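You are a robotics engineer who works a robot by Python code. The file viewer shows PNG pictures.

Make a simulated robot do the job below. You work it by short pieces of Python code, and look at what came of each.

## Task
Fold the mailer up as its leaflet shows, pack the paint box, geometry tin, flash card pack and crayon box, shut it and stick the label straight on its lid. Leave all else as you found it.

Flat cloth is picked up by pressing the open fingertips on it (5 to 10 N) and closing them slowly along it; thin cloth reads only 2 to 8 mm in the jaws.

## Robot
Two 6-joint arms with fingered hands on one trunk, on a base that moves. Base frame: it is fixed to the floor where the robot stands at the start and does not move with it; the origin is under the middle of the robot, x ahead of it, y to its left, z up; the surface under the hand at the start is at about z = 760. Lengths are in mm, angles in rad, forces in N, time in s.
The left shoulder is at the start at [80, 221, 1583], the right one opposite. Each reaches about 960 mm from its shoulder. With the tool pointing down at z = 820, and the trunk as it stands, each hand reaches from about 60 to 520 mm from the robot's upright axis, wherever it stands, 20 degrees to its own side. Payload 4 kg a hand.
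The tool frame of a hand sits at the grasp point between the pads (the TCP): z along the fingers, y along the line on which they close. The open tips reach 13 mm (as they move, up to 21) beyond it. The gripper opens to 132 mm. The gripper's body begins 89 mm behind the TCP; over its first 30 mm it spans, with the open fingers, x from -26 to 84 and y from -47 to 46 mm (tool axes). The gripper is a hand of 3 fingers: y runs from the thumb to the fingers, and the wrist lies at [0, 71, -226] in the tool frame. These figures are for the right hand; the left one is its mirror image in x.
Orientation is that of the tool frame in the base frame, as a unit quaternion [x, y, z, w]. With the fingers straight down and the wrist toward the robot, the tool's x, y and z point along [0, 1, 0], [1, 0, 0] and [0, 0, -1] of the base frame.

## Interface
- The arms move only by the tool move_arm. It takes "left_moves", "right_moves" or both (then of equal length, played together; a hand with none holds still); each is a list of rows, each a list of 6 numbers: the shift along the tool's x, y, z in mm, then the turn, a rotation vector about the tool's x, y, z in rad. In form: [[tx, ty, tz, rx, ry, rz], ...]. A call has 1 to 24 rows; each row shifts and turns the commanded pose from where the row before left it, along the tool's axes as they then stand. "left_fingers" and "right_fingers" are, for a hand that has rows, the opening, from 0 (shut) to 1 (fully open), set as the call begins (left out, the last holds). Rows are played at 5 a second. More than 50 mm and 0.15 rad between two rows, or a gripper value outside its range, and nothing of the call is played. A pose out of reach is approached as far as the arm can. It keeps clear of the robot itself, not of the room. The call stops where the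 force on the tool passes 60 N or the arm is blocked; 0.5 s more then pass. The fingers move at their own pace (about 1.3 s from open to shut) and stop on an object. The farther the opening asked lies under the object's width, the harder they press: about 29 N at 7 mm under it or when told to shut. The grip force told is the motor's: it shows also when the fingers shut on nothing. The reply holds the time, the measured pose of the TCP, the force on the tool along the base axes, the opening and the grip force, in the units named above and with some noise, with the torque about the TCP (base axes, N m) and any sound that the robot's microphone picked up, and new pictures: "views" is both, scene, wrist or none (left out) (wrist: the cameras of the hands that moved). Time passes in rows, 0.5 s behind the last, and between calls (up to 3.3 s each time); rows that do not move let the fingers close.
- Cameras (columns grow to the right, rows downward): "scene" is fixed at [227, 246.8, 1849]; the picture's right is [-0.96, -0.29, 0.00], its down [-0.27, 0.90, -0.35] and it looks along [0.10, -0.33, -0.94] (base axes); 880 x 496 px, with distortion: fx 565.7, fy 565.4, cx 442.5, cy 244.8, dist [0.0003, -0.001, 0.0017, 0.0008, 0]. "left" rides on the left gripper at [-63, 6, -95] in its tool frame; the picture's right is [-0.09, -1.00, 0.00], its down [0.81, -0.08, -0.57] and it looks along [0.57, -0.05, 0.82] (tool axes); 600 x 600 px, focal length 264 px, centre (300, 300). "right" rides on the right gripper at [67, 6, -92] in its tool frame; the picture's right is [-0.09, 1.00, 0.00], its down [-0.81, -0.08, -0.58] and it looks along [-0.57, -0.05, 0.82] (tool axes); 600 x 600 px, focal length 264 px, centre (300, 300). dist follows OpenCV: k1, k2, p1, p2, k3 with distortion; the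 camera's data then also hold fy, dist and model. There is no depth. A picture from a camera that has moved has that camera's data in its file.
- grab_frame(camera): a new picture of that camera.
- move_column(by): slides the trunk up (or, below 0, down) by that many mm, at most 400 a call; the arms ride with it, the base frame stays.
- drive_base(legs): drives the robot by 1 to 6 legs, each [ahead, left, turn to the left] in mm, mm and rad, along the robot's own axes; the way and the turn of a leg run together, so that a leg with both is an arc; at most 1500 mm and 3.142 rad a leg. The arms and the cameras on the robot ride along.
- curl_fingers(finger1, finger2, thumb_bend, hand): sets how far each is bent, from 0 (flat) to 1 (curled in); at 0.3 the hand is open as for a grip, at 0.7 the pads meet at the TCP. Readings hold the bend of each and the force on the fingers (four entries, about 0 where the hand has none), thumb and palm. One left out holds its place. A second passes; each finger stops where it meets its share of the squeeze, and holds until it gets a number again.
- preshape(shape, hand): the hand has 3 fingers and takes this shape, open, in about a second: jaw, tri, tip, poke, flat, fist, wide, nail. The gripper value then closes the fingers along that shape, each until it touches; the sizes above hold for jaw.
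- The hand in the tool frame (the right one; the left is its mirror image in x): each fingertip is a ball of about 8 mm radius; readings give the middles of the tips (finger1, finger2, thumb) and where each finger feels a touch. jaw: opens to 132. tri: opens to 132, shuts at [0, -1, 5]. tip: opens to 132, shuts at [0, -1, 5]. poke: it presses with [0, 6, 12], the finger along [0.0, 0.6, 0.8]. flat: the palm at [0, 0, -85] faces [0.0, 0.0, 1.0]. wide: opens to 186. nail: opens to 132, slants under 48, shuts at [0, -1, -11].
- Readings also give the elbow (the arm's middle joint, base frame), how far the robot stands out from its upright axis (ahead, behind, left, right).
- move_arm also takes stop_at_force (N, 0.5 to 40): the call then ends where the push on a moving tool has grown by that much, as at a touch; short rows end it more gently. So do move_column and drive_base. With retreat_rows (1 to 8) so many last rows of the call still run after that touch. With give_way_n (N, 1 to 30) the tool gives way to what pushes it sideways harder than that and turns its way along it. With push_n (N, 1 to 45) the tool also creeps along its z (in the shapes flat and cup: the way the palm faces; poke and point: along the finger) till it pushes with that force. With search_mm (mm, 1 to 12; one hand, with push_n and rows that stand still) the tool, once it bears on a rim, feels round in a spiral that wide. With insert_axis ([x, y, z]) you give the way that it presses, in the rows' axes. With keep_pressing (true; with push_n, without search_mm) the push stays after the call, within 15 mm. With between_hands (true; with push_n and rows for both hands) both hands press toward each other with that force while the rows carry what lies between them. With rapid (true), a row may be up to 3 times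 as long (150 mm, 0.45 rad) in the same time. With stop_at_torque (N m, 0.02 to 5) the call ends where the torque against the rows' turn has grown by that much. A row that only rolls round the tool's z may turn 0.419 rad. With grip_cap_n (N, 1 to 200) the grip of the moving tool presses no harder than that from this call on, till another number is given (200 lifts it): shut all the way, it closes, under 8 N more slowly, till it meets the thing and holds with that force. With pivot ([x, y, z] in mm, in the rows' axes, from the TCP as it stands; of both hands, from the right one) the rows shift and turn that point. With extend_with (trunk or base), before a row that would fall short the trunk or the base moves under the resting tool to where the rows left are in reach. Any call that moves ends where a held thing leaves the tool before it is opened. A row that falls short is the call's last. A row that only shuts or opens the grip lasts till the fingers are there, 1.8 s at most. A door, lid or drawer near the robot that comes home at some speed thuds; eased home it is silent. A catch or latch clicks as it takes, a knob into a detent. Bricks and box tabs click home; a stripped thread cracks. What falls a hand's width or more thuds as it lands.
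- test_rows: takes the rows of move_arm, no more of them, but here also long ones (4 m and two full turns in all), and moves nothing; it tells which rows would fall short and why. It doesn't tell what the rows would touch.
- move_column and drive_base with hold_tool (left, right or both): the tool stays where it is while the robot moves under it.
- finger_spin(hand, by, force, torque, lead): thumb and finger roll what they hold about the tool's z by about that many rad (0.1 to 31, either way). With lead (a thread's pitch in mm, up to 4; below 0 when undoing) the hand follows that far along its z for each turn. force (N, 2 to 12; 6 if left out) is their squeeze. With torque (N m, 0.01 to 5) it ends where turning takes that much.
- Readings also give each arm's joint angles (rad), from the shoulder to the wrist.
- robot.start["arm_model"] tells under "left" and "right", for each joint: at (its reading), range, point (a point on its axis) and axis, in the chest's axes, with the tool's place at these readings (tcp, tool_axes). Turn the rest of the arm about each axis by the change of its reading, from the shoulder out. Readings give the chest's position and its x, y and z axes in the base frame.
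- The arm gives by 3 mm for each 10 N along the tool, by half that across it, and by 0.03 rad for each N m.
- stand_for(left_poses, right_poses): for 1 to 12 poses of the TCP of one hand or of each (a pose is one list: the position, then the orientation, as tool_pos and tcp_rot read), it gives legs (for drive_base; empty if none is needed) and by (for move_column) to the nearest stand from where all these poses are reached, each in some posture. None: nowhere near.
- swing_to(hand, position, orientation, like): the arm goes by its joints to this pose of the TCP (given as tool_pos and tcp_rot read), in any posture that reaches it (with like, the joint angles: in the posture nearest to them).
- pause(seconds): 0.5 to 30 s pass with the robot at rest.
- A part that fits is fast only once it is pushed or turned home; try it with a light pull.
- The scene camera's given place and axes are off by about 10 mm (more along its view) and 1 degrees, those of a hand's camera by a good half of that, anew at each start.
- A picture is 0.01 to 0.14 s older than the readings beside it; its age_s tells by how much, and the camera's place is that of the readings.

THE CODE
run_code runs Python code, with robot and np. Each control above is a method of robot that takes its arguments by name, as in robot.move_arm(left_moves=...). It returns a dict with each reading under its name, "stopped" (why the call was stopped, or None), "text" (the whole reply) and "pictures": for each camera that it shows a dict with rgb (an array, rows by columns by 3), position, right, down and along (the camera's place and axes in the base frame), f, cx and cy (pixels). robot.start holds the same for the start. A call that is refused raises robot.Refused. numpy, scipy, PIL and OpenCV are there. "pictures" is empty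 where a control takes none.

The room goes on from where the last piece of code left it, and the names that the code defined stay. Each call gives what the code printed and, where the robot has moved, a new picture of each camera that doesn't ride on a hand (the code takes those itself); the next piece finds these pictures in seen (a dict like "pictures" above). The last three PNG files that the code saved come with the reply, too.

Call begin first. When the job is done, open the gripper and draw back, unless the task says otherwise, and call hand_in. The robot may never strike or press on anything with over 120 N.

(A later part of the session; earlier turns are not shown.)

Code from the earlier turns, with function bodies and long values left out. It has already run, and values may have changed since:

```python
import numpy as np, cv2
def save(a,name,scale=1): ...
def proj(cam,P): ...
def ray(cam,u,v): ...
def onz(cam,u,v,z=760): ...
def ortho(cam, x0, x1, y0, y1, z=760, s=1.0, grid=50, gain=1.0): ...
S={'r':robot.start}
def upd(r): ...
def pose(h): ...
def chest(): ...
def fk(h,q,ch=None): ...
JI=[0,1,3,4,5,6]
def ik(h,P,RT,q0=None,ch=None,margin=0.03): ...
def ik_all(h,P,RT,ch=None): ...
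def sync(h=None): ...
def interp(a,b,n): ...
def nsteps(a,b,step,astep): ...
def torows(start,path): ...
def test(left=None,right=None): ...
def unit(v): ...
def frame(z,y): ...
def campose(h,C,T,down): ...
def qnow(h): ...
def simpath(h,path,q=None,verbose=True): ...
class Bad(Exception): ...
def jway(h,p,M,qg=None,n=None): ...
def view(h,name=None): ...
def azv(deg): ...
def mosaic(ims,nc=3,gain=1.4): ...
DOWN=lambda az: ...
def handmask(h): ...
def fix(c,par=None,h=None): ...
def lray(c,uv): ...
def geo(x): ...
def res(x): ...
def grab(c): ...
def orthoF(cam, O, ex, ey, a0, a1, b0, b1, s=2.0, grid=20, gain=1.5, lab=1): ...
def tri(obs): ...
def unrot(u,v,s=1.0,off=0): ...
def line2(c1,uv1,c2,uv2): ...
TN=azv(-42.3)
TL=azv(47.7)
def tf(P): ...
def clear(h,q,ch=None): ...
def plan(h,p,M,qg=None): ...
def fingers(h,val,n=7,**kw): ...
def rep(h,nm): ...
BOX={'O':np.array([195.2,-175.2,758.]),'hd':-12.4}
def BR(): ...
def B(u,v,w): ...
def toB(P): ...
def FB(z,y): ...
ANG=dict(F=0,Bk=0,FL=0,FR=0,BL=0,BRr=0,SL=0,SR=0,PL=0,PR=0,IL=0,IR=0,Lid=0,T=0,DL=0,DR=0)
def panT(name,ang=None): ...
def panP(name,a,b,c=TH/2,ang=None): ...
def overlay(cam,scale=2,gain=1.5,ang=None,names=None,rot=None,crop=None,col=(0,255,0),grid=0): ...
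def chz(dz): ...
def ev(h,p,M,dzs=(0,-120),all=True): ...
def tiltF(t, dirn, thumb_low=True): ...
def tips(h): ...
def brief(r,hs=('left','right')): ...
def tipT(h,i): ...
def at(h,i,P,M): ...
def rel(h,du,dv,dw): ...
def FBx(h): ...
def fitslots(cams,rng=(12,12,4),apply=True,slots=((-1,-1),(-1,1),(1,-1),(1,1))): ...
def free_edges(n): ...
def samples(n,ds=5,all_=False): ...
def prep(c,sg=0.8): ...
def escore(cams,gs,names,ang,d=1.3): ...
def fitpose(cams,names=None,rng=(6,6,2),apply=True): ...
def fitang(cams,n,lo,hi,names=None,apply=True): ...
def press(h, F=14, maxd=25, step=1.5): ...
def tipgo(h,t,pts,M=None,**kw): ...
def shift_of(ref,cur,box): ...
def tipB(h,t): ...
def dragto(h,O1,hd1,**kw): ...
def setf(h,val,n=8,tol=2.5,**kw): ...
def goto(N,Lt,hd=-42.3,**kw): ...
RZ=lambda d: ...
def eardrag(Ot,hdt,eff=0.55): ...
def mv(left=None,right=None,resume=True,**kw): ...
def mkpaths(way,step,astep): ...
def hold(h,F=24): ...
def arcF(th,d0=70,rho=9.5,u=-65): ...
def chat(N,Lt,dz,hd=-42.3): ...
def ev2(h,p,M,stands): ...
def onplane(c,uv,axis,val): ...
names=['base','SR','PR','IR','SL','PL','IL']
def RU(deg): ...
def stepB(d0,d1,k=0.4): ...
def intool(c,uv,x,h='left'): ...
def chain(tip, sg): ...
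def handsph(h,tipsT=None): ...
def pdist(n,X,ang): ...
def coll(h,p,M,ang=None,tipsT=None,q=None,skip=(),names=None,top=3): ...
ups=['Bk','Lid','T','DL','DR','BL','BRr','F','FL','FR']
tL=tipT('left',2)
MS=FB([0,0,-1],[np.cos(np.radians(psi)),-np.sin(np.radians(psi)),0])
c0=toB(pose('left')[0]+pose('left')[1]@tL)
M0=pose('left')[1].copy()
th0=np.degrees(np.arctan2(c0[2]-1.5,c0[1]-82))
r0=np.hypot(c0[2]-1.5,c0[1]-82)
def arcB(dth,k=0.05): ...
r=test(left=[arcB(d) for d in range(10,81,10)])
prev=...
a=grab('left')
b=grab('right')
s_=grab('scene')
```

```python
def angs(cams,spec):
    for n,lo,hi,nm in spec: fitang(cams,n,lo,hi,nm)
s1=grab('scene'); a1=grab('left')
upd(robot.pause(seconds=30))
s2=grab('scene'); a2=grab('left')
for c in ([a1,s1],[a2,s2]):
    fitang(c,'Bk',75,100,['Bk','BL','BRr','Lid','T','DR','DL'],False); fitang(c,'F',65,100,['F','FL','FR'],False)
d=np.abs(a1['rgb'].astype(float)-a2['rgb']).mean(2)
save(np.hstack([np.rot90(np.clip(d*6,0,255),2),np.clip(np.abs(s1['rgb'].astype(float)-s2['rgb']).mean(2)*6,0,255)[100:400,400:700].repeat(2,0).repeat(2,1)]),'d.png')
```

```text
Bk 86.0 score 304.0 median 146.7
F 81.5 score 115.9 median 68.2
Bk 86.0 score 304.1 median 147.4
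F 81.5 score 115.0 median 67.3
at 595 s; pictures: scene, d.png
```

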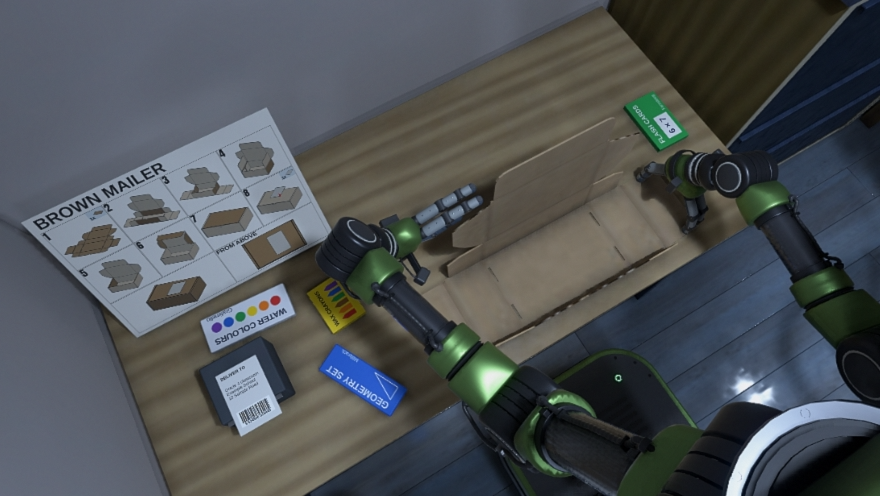

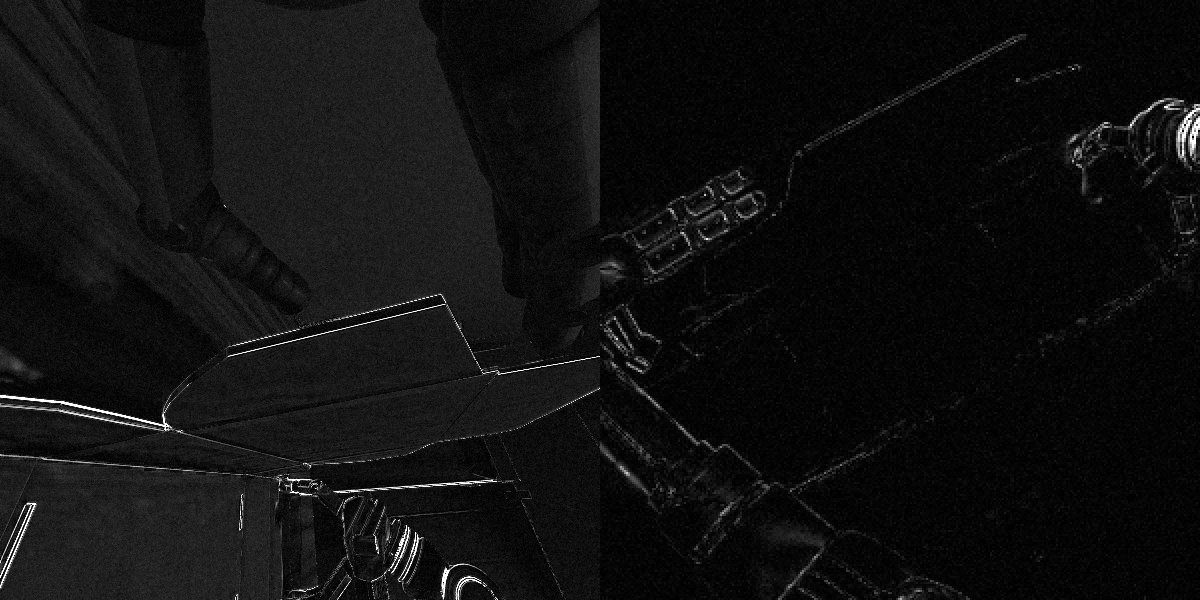

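```python
ANG.update(Bk=86,Lid=2,F=81.5,DL=1.5,T=0)
tipgo('left',tL,[(-260,135,165)],step=20)
mv(left=[(B(-310,20,150),tiltF(30,(1,0)))],step=30,quiet=True)
mv(right=[rel('right',0,0,20)],step=5,quiet=True); mv(right=[B(255,-5,135)],step=25,quiet=True)
goto(-300,-30)
MH=FB([0,0,-1],[np.cos(np.radians(-4.6)),np.sin(np.radians(4.6)),0])
print(toB(pose('right')[0]),toB(pose('left')[0]))
way=[(B(170,-45,140),MH),(B(0,-40,140),MH),(B(0,-55,20),MH)]
for p,M in way: print(coll('right',p,M))
test(right=way+[B(0,-155,20)]);
```

```text
l tip [-258.9  135.2  166. ] F [-0.5 -0.5 -0.2] [0.0, 0.0, 0.0, 0.0, 0.1, 0.0] | other F [-0.6 -0.8 36.5]
RESYNC right 18.6 0.009
l B [-308.6  -50.9  148.5] err [0. 0. 0.] F [ 0.1 -0.6 -0.3] open 86.5 ff [0.1, 0.1, 0.0, 0.0, 0.1, 0.1] q [ 0.35  0.05  1.86 -0.17 -1.84 -2.  ]
r B [254.4 -79.3 133.3] err [0. 0. 0.] F [-0.7 -0.4  0.2] open 118.0 ff [0.0, 0.0, 0.0, 0.1, 0.0, 0.1] q [ 0.18 -0.33  2.16  0.21 -1.17  2.83]
[-243.5, 179.9, -0.741] [-301.  -31.]
[254.39364149 -79.27857743 133.3       ] [-308.58852852  -50.90541669  148.5       ]
[(53, 'DR', 'cam'), (60, 'F', 'th_9'), (65, 'FR', 'th_9')]
[(46, 'Lid', 'cam'), (46, 'T', 'cam'), (61, 'F', 'f2_9')]
[(4, 'base', 'f1_9'), (6, 'table', 'f1_9'), (12, 'F', 'f2_9')]
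every row is in reach
right fingertips at the last pose, as now bent (base frame): [[-30.0, -104.0, 773.0], [-49.0, -89.0, 773.0], [46.0, 6.0, 776.0]]
at 603 s; pictures: scene
```

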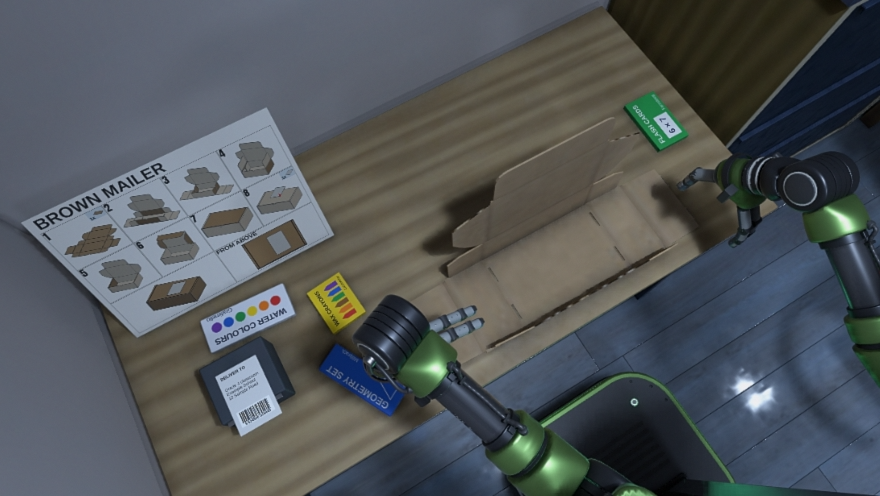

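```python
mv(right=way[:2],rf=1.0,step=30,quiet=True)
mv(right=[way[2]],step=15,quiet=True,still=2)
print(tips('right'))
mv(right=[B(0,-69,20)],step=4,quiet=True)
dragto('right',np.r_[(106*TN-32*TL)[:2],759],-42.3)
mv(right=[rel('right',0,15,0),rel('right',0,25,110)],step=15,quiet=True,still=2)
a=grab('left'); b=grab('right'); s_=grab('scene')
fitpose([a,b,s_],names,rng=(12,12,3)); print(tf(BOX['O']))
fitang([a,s_],'Bk',70,100,['Bk','BL','BRr','Lid','T','DR','DL']); fitang([a,b,s_],'F',60,100,['F','FL','FR'])
save(np.hstack([overlay(a,1.5,1.3),overlay(b,1.5,1.1)]),'l.png')
```

```text
[[ 75.6 -36.6  18.1]
 [ 76.9 -61.2  17.8]
 [-73.5 -61.   19.9]]
r B [-1.00e-01 -1.50e+02  1.93e+01] err [ 0.5  0.8 -0.7] F [-0.5  0.8  0.4] open 131.9 ff [0.1, 0.2, 0.1, 0.0, 0.2, 0.0] q [-0.5  -0.2   1.72  0.67 -1.26  1.86]
pose fit [0.3  0.43 0.55] [ 57.  -95.5 759. ] -41.75
[106. -32.]
Bk 81.5 score 253.5 median 140.1
F 83.0 score 270.3 median 178.6
at 617 s; pictures: scene, l.png
```

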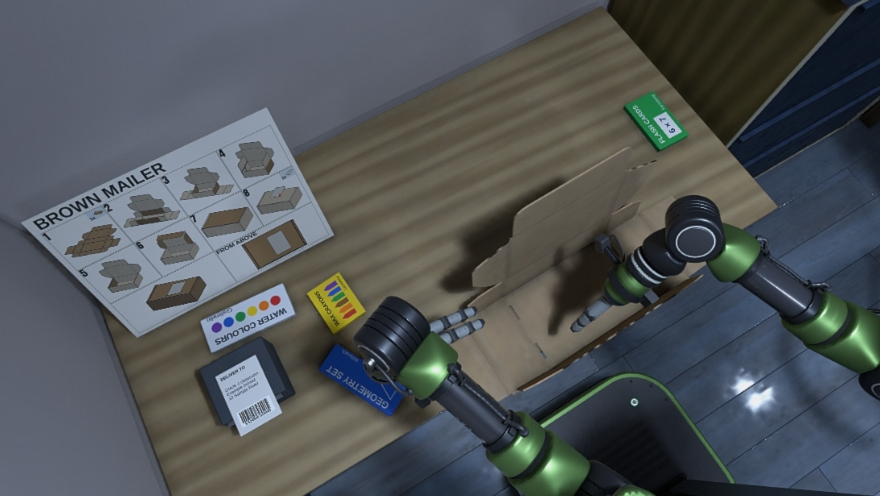

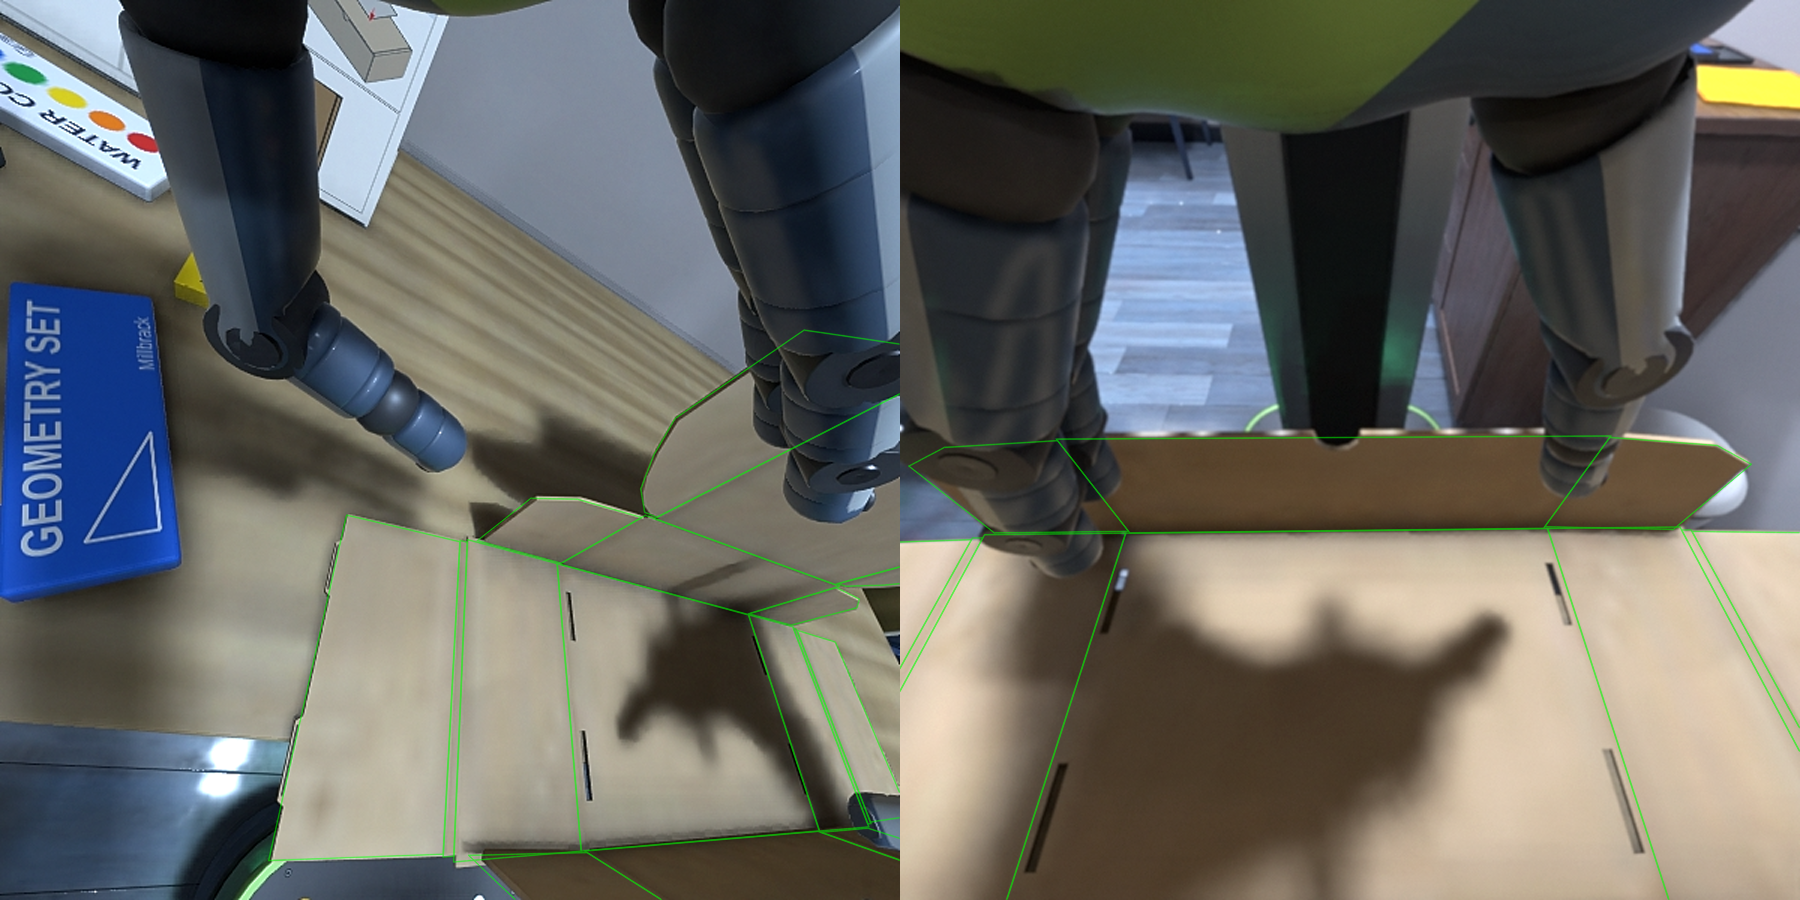

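```python
print('table edge',onplane(a,unrot(288,742,1.5),2,0).round(1),onplane(a,unrot(20,724,1.5),2,0).round(1))
def MSf(psi,h='right'):
    sg=1 if h=='right' else -1
    return FB([0,0,-1],[sg*np.cos(np.radians(psi)),-np.sin(np.radians(psi)),0])
tT_=[[12,56,5],[-12,56,5],[0,-56,4]]
for psi in (60,75,90):
    p=B(75,0,15); q,e,_=ik('right',p,MSf(psi)); print(psi,coll('right',p,MSf(psi),tipsT=tT_,q=q,names=ups,skip=('f1_9','f2_9','th_9','f1_8','f2_8','th_8')),q[JI].round(2),round(e))
OPEN=[[12,74,5],[-12,74,5],[0,-75,4]]; tO=np.array([0,-75,4.])
def earpt(name,eps,rad=60,hh=26,off=10):
    sg=-1 if name in('FL','BL') else 1; sv=-1 if name[0]=='F' else 1
    return toB(panP(name,sg*(125.5+rad),sv*(82+hh),1-off,dict(ANG,**{name:eps})))
def earM(h,yaw):
    sg=1 if h=='right' else -1
    return FB([0,0,-1],[sg*np.cos(np.radians(yaw)),-np.sin(np.radians(yaw)),0])
for name,yf in (('FL',lambda e:0),('BL',lambda e:30*np.clip((e-30)/60,0,1))):
    q=[0,0,0,1.5,0.7,-1.5,1.5]
    for eps in (-8,20,45,70,90,110,127):
        pt=earpt(name,eps); p,M=at('left',tO,B(*pt),earM('left',yf(eps))); q,e,_=ik('left',p,M,q)
        an=dict(ANG,**{name:max(eps,0)}); 
        if name=='BL': an['FL']=90
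        el=((fk('left',q)[2][3]-chest()[0])@chest()[1])[:2].round()
        print(name,eps,pt.round(),coll('left',p,M,an,tipsT=OPEN,q=q,skip=('th_9','th_8'),names=ups),q[JI].round(2),round(e),el)
```

```text
table edge [-301.7  -38.     0. ] [-400.7  -35.6    0. ]
60 [(14, 'F', 'f2_4'), (20, 'Bk', 'th_4'), (26, 'FR', 'f2_4')] [-0.39 -0.23  1.73  0.13 -0.81  2.94] 0
75 [(10, 'F', 'f2_4'), (14, 'Bk', 'th_4'), (22, 'Lid', 'th_4')] [-0.29 -0.25  1.73  0.2  -0.77  2.97] 15
90 [(11, 'F', 'f1_4'), (12, 'Bk', 'th_4'), (20, 'Lid', 'th_4')] [-0.19 -0.29  1.73  0.32 -0.69  2.97] 30
FL -8 [-184. -103.   25.] [(1, 'FL', 'th_5'), (54, 'F', 'th_7'), (109, 'table', 'cam')] [ 0.45 -0.35  1.87  0.64 -1.8   1.19] 0 [ -7. 180.]
FL 20 [-185.  -74.   28.] [(-4, 'FL', 'th_5'), (56, 'F', 'th_7'), (112, 'table', 'cam')] [ 0.41 -0.28  1.83  0.65 -1.8   1.24] 0 [ 15. 193.]
FL 45 [-175.  -50.   31.] [(0, 'FL', 'th_5'), (22, 'table', 'f2_9'), (56, 'F', 'th_7')] [ 0.34 -0.23  1.8   0.67 -1.78  1.31] 0 [ 31. 204.]
FL 70 [-155.  -33.   33.] [(2, 'FL', 'th_7'), (24, 'table', 'f1_9'), (55, 'F', 'th_7')] [ 0.26 -0.21  1.78  0.68 -1.73  1.38] 0 [ 40. 210.]
FL 90 [-136.  -26.   34.] [(3, 'FL', 'th_7'), (25, 'table', 'f1_9'), (47, 'DL', 'cam')] [ 0.2  -0.2   1.77  0.69 -1.69  1.43] 0 [ 42. 213.]
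FL 110 [-114.  -26.   34.] [(4, 'FL', 'th_7'), (25, 'table', 'f1_9'), (39, 'DL', 'cam')] [ 0.13 -0.21  1.78  0.69 -1.65  1.48] 0 [ 38. 215.]
FL 127 [-97. -32.  33.] [(4, 'FL', 'th_7'), (24, 'table', 'f1_9'), (43, 'DL', 'cam')] [ 0.07 -0.23  1.8   0.7  -1.61  1.52] 0 [ 31. 217.]
BL -8 [-184.  104.   24.] [(0, 'BL', 'th_5'), (15, 'table', 'f1_9'), (22, 'DL', 'palm')] [ 0.25  0.18  1.33  0.68 -1.67  1.35] 0 [178. 246.]
BL 20 [-185.   75.   28.] [(-5, 'BL', 'th_5'), (19, 'table', 'f1_9'), (28, 'DL', 'palm')] [ 0.27  0.1   1.45  0.68 -1.71  1.35] 0 [149. 240.]
BL 45 [-175.   51.   32.] [(-2, 'BL', 'th_5'), (23, 'table', 'f1_9'), (40, 'DL', 'palm')] [ 0.27 -0.03  1.6   0.69 -1.65  1.47] 0 [105. 228.]
BL 70 [-155.   33.   35.] [(1, 'BL', 'th_7'), (26, 'table', 'f1_9'), (43, 'FL', 'th_7')] [ 0.22 -0.17  1.75  0.69 -1.49  1.68] 0 [ 53. 215.]
BL 90 [-136.   27.   36.] [(3, 'BL', 'th_7'), (27, 'FL', 'th_7'), (27, 'table', 'f2_9')] [ 0.14 -0.26  1.83  0.66 -1.32  1.88] 0 [ 18. 212.]
BL 110 [-114.   27.   36.] [(4, 'BL', 'th_7'), (25, 'FL', 'th_4'), (27, 'table', 'f2_9')] [ 0.07 -0.27  1.84  0.64 -1.28  1.94] 0 [ 16. 216.]
BL 127 [-97.  32.  35.] [(5, 'BL', 'th_7'), (26, 'table', 'f1_9'), (33, 'DL', 'cam')] [ 0.01 -0.25  1.82  0.63 -1.24  1.99] 0 [ 21. 220.]
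at 617 s; pictures: none, as the robot has not moved
```

```python
goto(-335,-30)
MRh=earM('right',0)
setf('right',0.58)
mv(right=[(B(50,-14,120),MRh),(B(50,-14,30),MRh)],step=25,quiet=True,still=2)
press('right',8); hold('right',28); print(tips('right'))
upd(robot.preshape(shape='jaw',hand='left')); upd(robot.pause(seconds=1.5))
pt=earpt('FL',-12)
wl=plan('left',*at('left',tO,B(pt[0]-30,pt[1]-10,150),earM('left',0)),[0.45,-0.35,0,1.87,0.64,-1.8,1.19]); print([toB(x[0]).round() for x in wl[::3]])
print(min(coll('left',p,M)[0] for p,M in wl))
test(left=wl[1::2]+[wl[-1],at('left',tO,B(*pt),earM('left',0))]);
```

```text
l B [-305.8   11.6  149.7] err [0. 0. 0.] F [ 0.3  0.8 -0.4] open 86.5 ff [0.0, 0.0, 0.0, 0.1, 0.1, 0.0] q [ 0.35  0.05  1.86 -0.17 -1.84 -2.  ]
r B [ -2.6 -76.8 127.8] err [0. 0. 0.] F [0.5 0.6 0.5] open 131.9 ff [0.0, 0.1, 0.0, 0.0, 0.1, 0.0] q [-0.47 -0.14  1.98  0.64 -1.54  2.03]
[-267.6, 206.8, -0.737] [-337.  -27.]
fingers right 76.5 0.1 [0.0, 0.0, 0.0, 0.1, 0.1, 0.1]
press right [ 50.6 -13.8  17.3] [ 1.2 -0.9  8.4] [2.5, 2.9, 0.0, 0.0, 2.9, 0.0]
r B [ 50.1 -13.7  16.8] err [0. 0. 0.] F [ 1.9 -6.3 29. ] open 76.3 ff [8.3, 8.1, 0.1, 0.0, 12.8, 0.0] q [-0.27 -0.04  1.56  0.68 -1.36  1.74]
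[[ 97.   -2.4  12.8]
 [ 97.4 -26.2  12.1]
 [  2.2 -13.3  12.8]]
sols []
Traceback (most recent call last):
  File "code95", line 9, in <module>
    wl=plan('left',*at('left',tO,B(pt[0]-30,pt[1]-10,150),earM('left',0)),[0.45,-0.35,0,1.87,0.64,-1.8,1.19]); print([toB(x[0]).round() for x in wl[::3]])
  File "code24", line 6, in plan
    w=jway(h,np.array(p,float),M,qg); qs=simpath(h,w)
  File "code7", line 45, in jway
    if not sols: raise Bad('no ik')
                 ^^^^^^^^^^^^^^^^^^
Bad: no ik
at 632 s; pictures: scene
```

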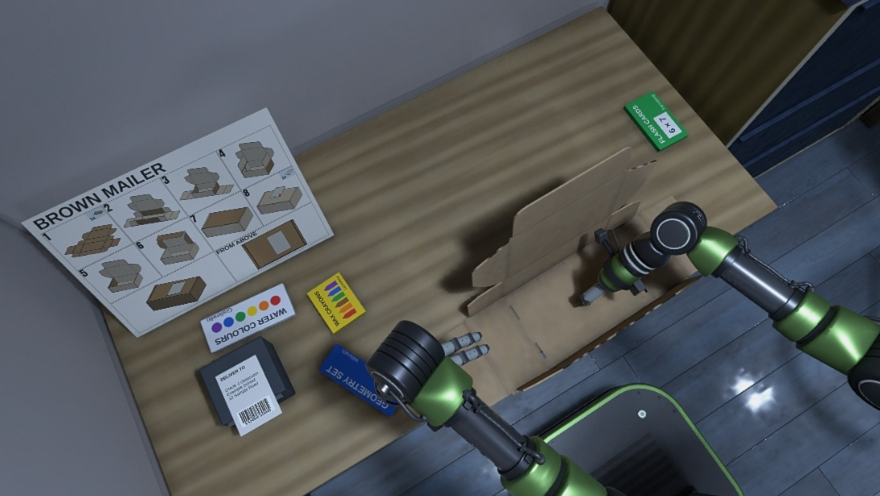

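```python
r=upd(robot.move_column(by=50,hold_tool='right')); sync(); brief(r); hold('right',28)
wl=plan('left',*at('left',tO,B(pt[0]-50,pt[1]-10,70),earM('left',0)),[0.45,-0.35,0,1.87,0.64,-1.8,1.19]); print([toB(x[0]).round() for x in wl[::3]])
print(min(coll('left',p,M)[0] for p,M in wl))
test(left=wl[1::2]+[wl[-1],at('left',tO,B(*pt),earM('left',0))]);
```

```text
l B [-306.2    9.1  199.8] err [0. 0. 0.] F [-0.4  0.3 -0.1] open 132.0 ff [0.0, 0.0, 0.0, 0.1, 0.0, 0.0] q [ 0.35  0.05  1.86 -0.17 -1.84 -2.  ]
r B [ 51.2 -13.9  17.2] err [0. 0. 0.] F [ 1.9 -4.6 28.7] open 72.4 ff [8.9, 8.5, 0.0, 0.0, 11.3, 0.1] q [-0.27 -0.    1.38  0.7  -1.25  1.65]
r B [ 51.2 -13.9  17.2] err [0. 0. 0.] F [ 1.8 -4.4 27.3] open 72.4 ff [8.8, 8.5, 0.0, 0.0, 10.9, 0.0] q [-0.27 -0.    1.38  0.7  -1.25  1.65]
left clear 136 table4 zmin 833 q [ 0.56 -0.24  1.77  0.61 -1.88  1.11]
[array([-302.,   14.,  197.]), array([-293.,   27.,  188.]), array([-292.,   37.,  180.]), array([-298.,   42.,  171.]), array([-307.,   41.,  159.]), array([-318.,   32.,  145.]), array([-328.,   15.,  129.]), array([-334.,  -10.,  112.]), array([-333.,  -42.,   95.]), array([-324.,  -79.,   82.]), array([-307., -117.,   74.])]
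(32, 'FL', 'th_9')
every row is in reach
left fingertips at the last pose, as now bent (base frame): [[206.0, 217.0, 783.0], [189.0, 233.0, 782.0], [98.0, 113.0, 783.0]]
at 635 s; pictures: scene
```

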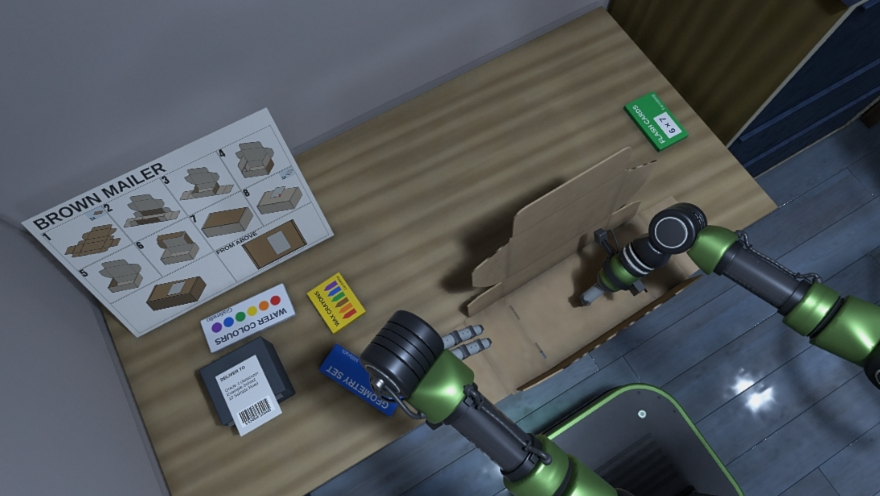

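```python
mv(left=wl,step=48,astep=0.145,quiet=True)
def earmove(h,name,e0,e1,yf=lambda e:0,**kw):
    es=np.linspace(e0,e1,max(2,int(abs(e1-e0)/6))+1)[1:]
    r=mv(**{h:[at(h,tO,B(*earpt(name,e,**kw)),earM(h,yf(e))) for e in es]},step=10,still=2,quiet=True,rs=False)
    print(name,e1,toB(pose(h)[0]+pose(h)[1]@tO).round(1),'F',FBx(h).round(1),S['r'][h+'_finger forces'][4])
    return S['r'][h+'_finger forces'][4]
tipgo('left',tO,[(pt[0]-30,pt[1]-12,28),(pt[0],pt[1]-6,26)],earM('left',0),step=20)
prev=-12
for e in [20,50,80,105,125]:
    f=earmove('left','FL',prev,e); prev=e
    if f>6: break
a=grab('left'); s_=grab('scene'); b=grab('right')
save(np.hstack([overlay(a,1.5,1.3,ang=dict(ANG,FL=prev)),overlay(b,1.5,1.1,ang=dict(ANG,FL=prev))]),'l.png')
```

```text
l tip [-184.1 -114.1   25.1] F [-0.5  0.1 -0.3] [0.0, 0.1, 0.1, 0.1, 0.0, 0.1] | other F [ 1.4 -3.6 26.9]
FL 20 [-188.6  -74.8   28.4] F [ 0.6 -0.5 -0.4] 0.5
FL 50 [-172.8  -46.4   32.5] F [-0.3 -1.9 -0.5] 1.2
FL 80 [-149.2  -30.    33.2] F [-1.2 -0.6 -0.3] 0.9
FL 105 [-121.5  -25.4   34. ] F [-1.9 -0.2  0.3] 0.9
FL 125 [-100.9  -32.1   33.3] F [-0.6  0.5 -0.8] 0.9
at 652 s; pictures: scene, l.png
```

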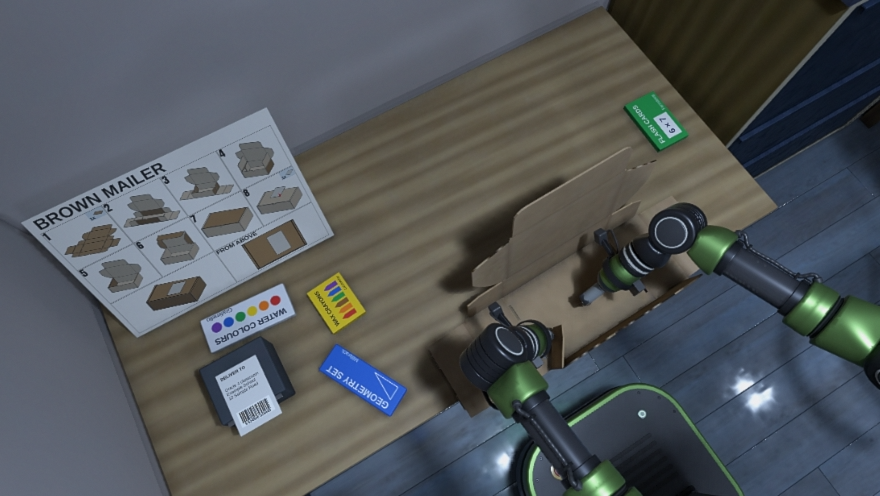

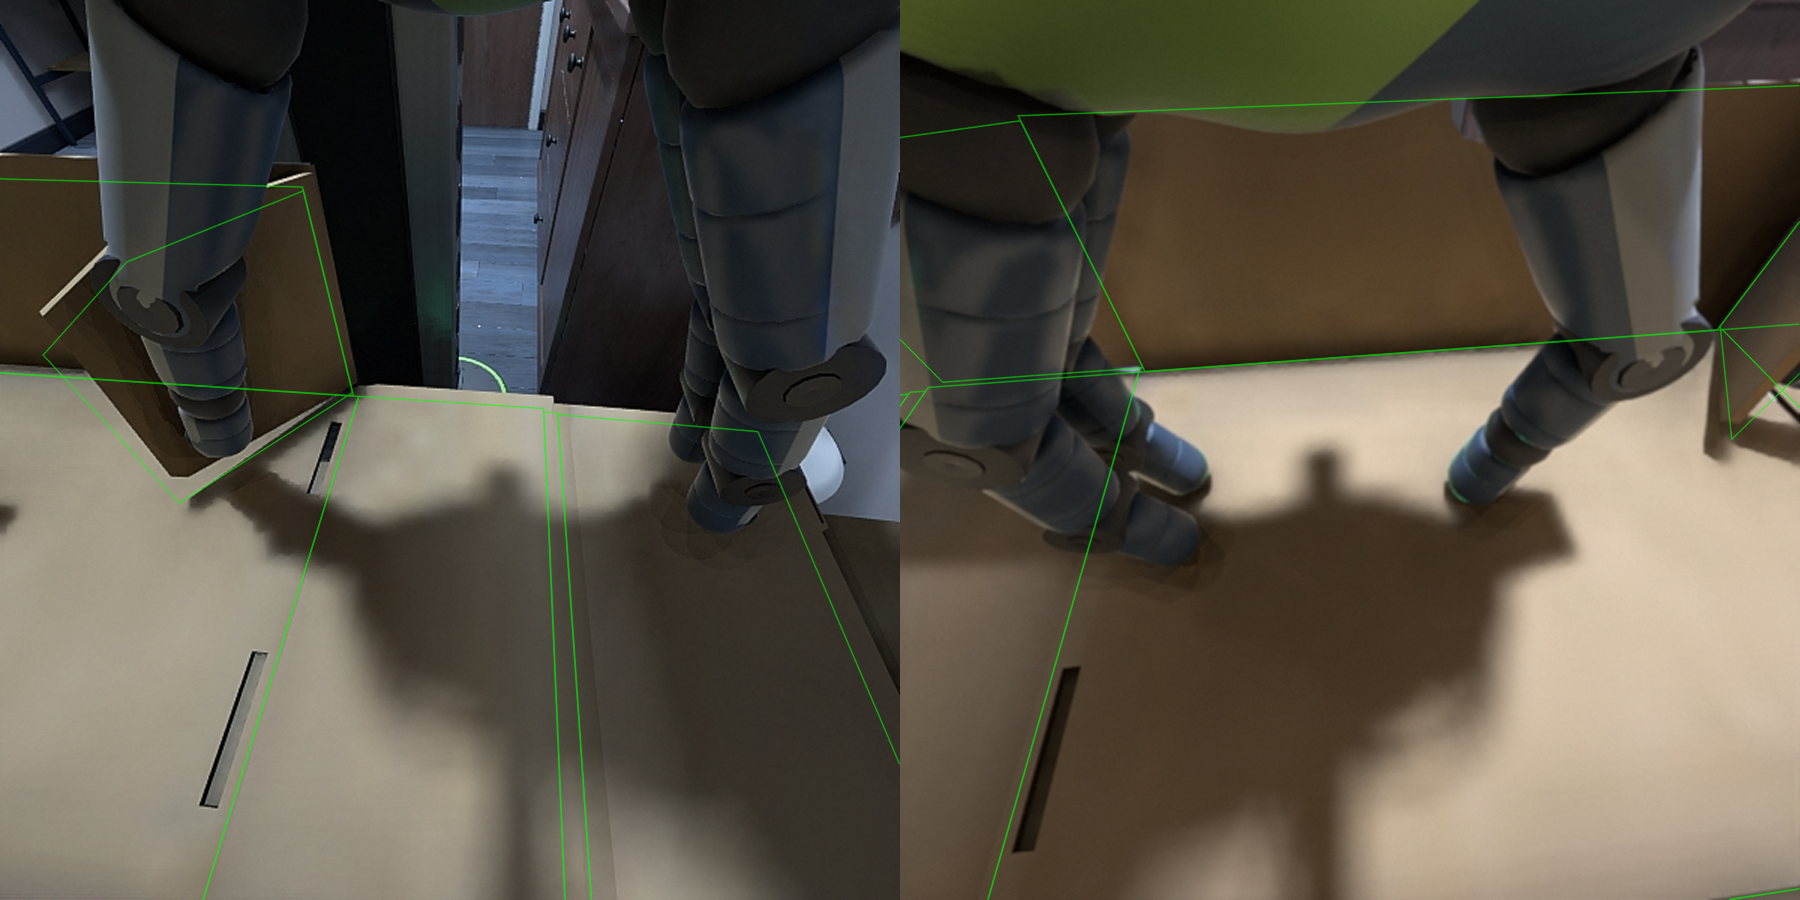

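```python
earmove('left','FL',prev,65)
tipgo('left',tO,[(-190,0,40)],step=15)
a=grab('left'); s_=grab('scene'); b=grab('right')
fitpose([a,b,s_],names,rng=(3,3,1))
ANG['FL']=88
fitang([a,b,s_],'F',70,100,['F','FR']); fitang([a,s_,b],'FL',60,120)
save(np.hstack([overlay(a,1.5,1.3),overlay(b,1.5,1.1)]),'l.png')
save(overlay(s_,4,1.5,crop=(420,200,640,430)),'s.png')
```

```text
FL 65 [-161.   -37.3   33.3] F [ 0.  -0.6  0.6] 0.0
l tip [-192.2   -1.3   40. ] F [-0.5 -0.   0.2] [0.0, 0.0, 0.1, 0.0, 0.1, 0.0] | other F [ 1.1 -4.8 27.4]
pose fit [-3.48 -2.39  0.21] [ 57.5 -91.3 759. ] -41.53
F 84.5 score 130.1 median 109.7
FL 85.0 score 63.6 median 37.1
at 656 s; pictures: scene, l.png, s.png
```

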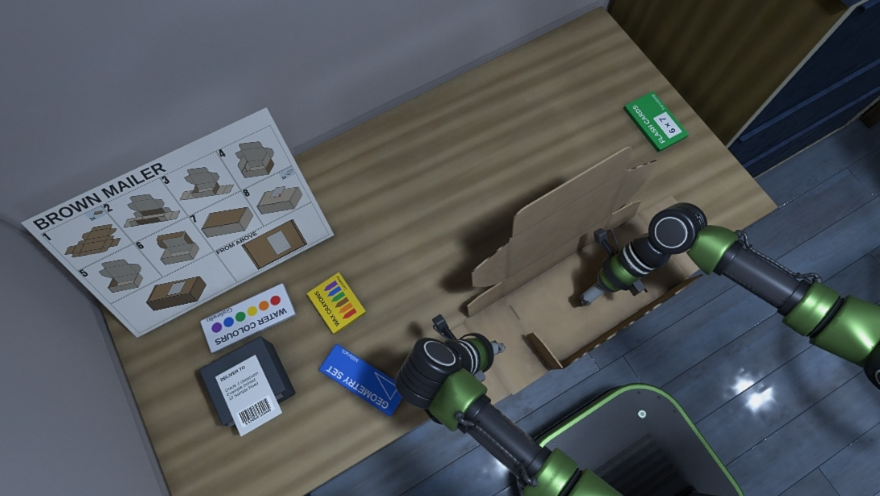

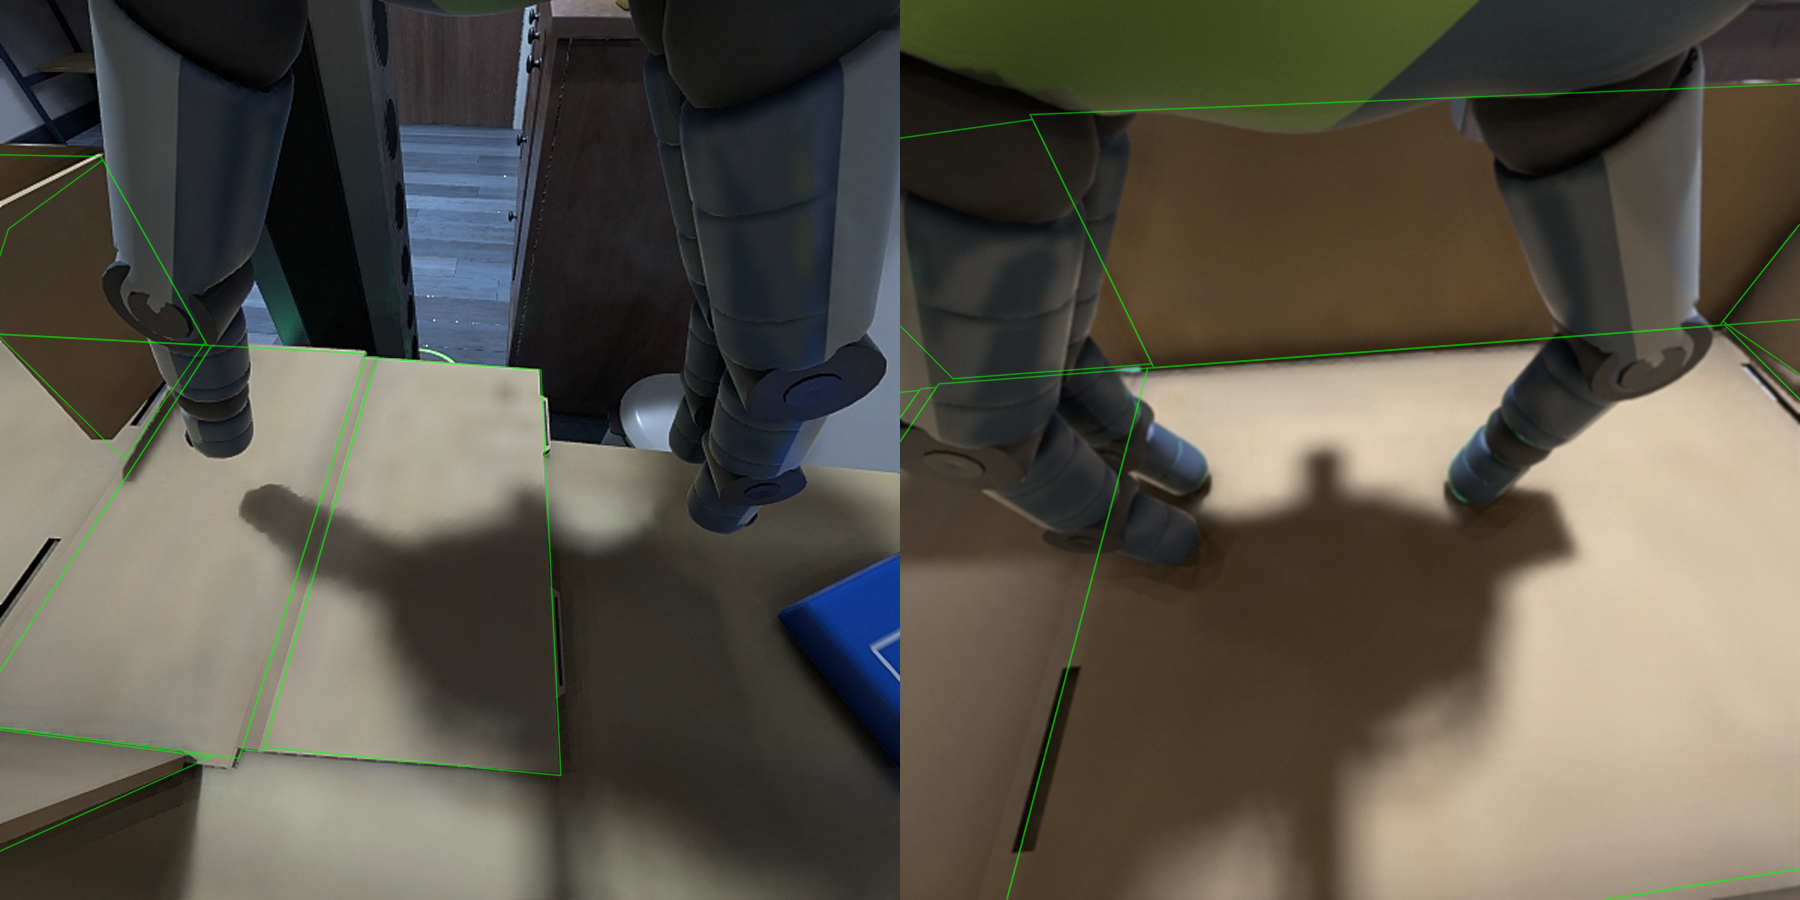

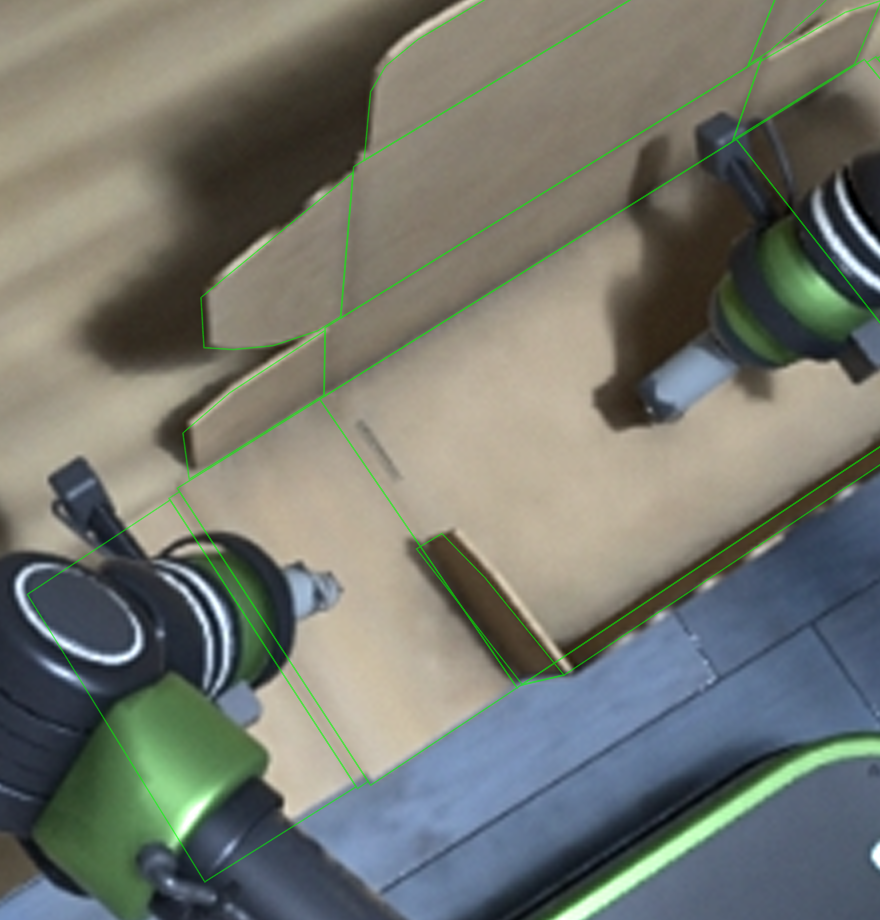

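```python
BOX['O']=B(1.7,1.2,0); ANG['FL']=89; ANG['F']=81
pt=earpt('BL',-12); print(pt)
tipgo('left',tO,[(-232,45,45),(-232,pt[1]+4,45),(pt[0],pt[1]+4,40),(pt[0],pt[1]+2,27)],earM('left',0),step=15)
yf=lambda e:30*np.clip((e-30)/60,0,1)
prev=-12
for e in [20,50,80,105,124]:
    f=earmove('left','BL',prev,e,yf); prev=e
    if f>6: break
earmove('left','BL',prev,65,yf)
tipgo('left',tO,[(-215,-10,70)],earM('left',60),step=15)
a=grab('left'); s_=grab('scene'); b=grab('right')
ANG['BL']=88
fitang([a,s_],'Bk',70,100,['Bk','BRr','Lid','T','DR','DL']); fitang([a,s_],'BL',60,120); fitang([a,s_],'FL',60,120)
save(overlay(a,1.5,1.3),'l.png')
save(overlay(s_,4,1.5,crop=(420,200,640,430)),'s.png')
```

```text
[-182.10973914  107.85475725   23.42473996]
l tip [-184.6  108.5   26.3] F [-0.3  0.3 -0.9] [0.0, 0.0, 0.1, 0.0, 0.0, 0.0] | other F [ 1.3 -4.8 28.4]
BL 20 [-187.1   73.2   28.3] F [-0.8  0.3 -0.7] 1.1
BL 50 [-172.3   47.    33.2] F [-1.2 -0.1  0.9] 1.3
BL 80 [-146.6   26.9   35.3] F [-0.6  1.2  0.9] 0.8
BL 105 [-121.2   24.1   36.4] F [-1.7 -0.8  0.2] 0.8
BL 124 [-102.    30.1   34.4] F [-1.   0.1  0. ] 1.1
BL 65 [-160.5   35.6   34.3] F [-0.4 -0.8  0.7] 0.0
l tip [-217.   -11.4   68.8] F [ 0.2  0.3 -0.4] [0.0, 0.0, 0.0, 0.0, 0.0, 0.1] | other F [ 1.9 -4.9 27.4]
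Bk 82.5 score 145.0 median 79.6
BL 82.0 score 61.6 median 42.9
FL 87.5 score 72.0 median 45.3
at 672 s; pictures: scene, l.png, s.png
```

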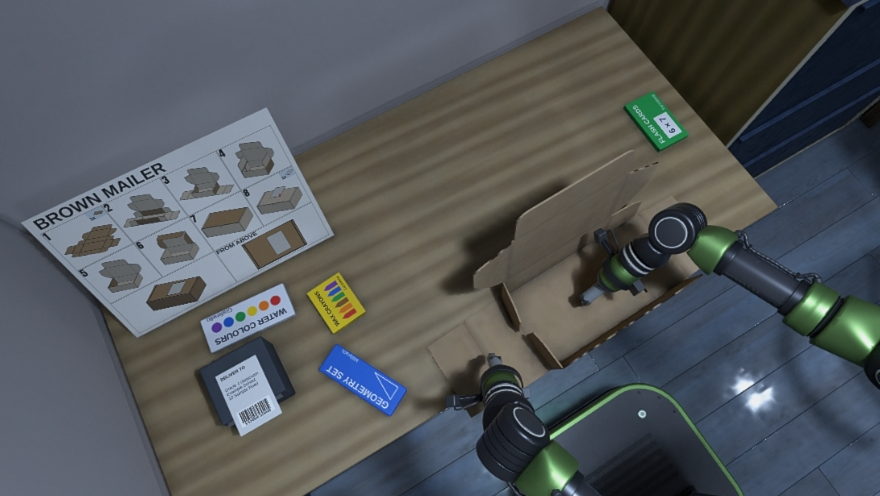

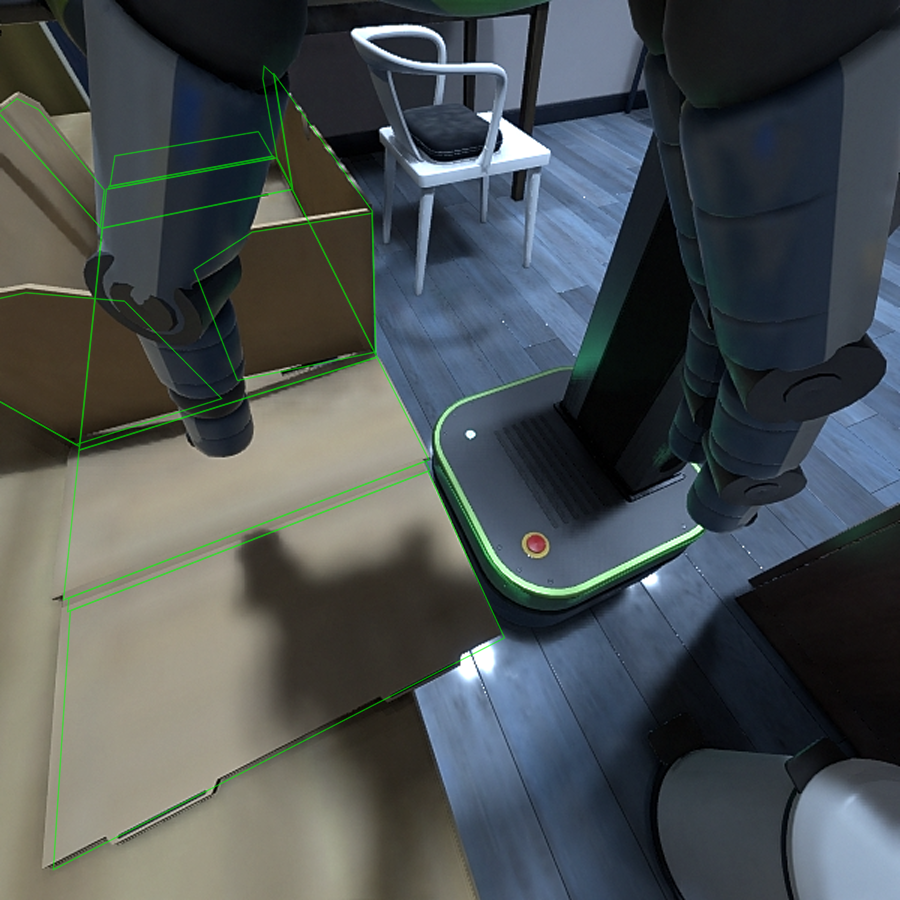

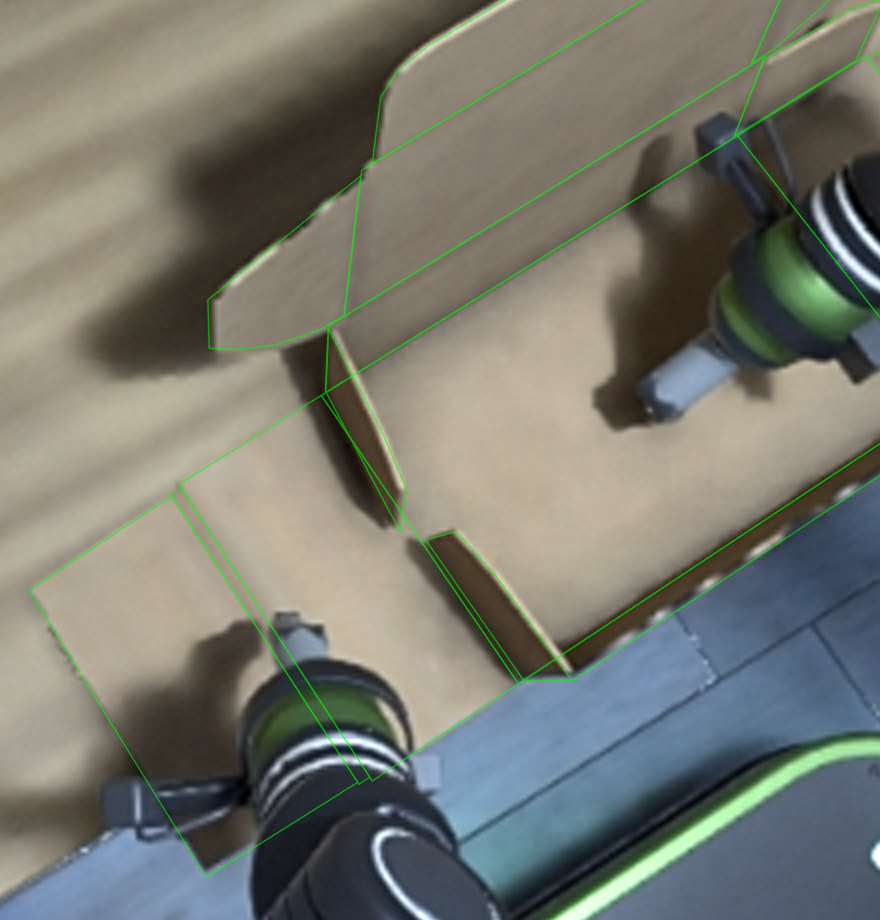

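```python
tipgo('left',tO,[(-185,25,40),earpt('BL',70)],earM('left',25),step=15)
earmove('left','BL',70,134,yf); earmove('left','BL',134,68,yf)
tipgo('left',tO,[(-175,0,38),earpt('FL',68)],earM('left',0),step=12)
earmove('left','FL',68,129); earmove('left','FL',129,68)
tipgo('left',tO,[(-230,-10,70)],earM('left',60),step=15)
a=grab('left'); s_=grab('scene')
fitang([a,s_],'Bk',70,100,['Bk','BRr','Lid','T','DR','DL']); fitang([a,s_],'F',70,100,['F','FR']); fitang([a,s_],'BL',60,120); fitang([a,s_],'FL',60,120)
save(overlay(a,1.5,1.3),'l.png')
save(overlay(s_,4,1.5,crop=(420,200,640,430)),'s.png')
```

```text
l tip [-156.5   32.2   32.9] F [ 1.6 -0.5 -0.2] [0.0, 0.0, 0.0, 0.1, 0.0, 0.0] | other F [ 0.9 -4.4 27.2]
BL 134 [-92.   33.   31.7] F [-1.9 -0.3  0.3] 1.0
BL 68 [-157.8   31.8   33.5] F [ 0.1  0.3 -0.2] 0.0
l tip [-158.6  -36.4   32.8] F [1.3 0.2 0.2] [0.1, 0.0, 0.1, 0.0, 0.0, 0.0] | other F [ 2.4 -4.5 27.6]
FL 129 [-97.7 -34.9  36.2] F [-2.   0.3  0. ] 1.1
FL 68 [-159.1  -34.8   36.2] F [ 0.4 -0.4  0.5] 0.0
l tip [-232.3  -12.3   68.6] F [0.2 0.6 0.6] [0.0, 0.1, 0.1, 0.0, 0.0, 0.0] | other F [ 1.1 -3.7 27. ]
Bk 81.0 score 146.2 median 81.4
F 81.5 score 162.0 median 136.8
BL 91.0 score 59.9 median 41.7
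FL 94.0 score 69.9 median 48.1
at 690 s; pictures: scene, l.png, s.png
```

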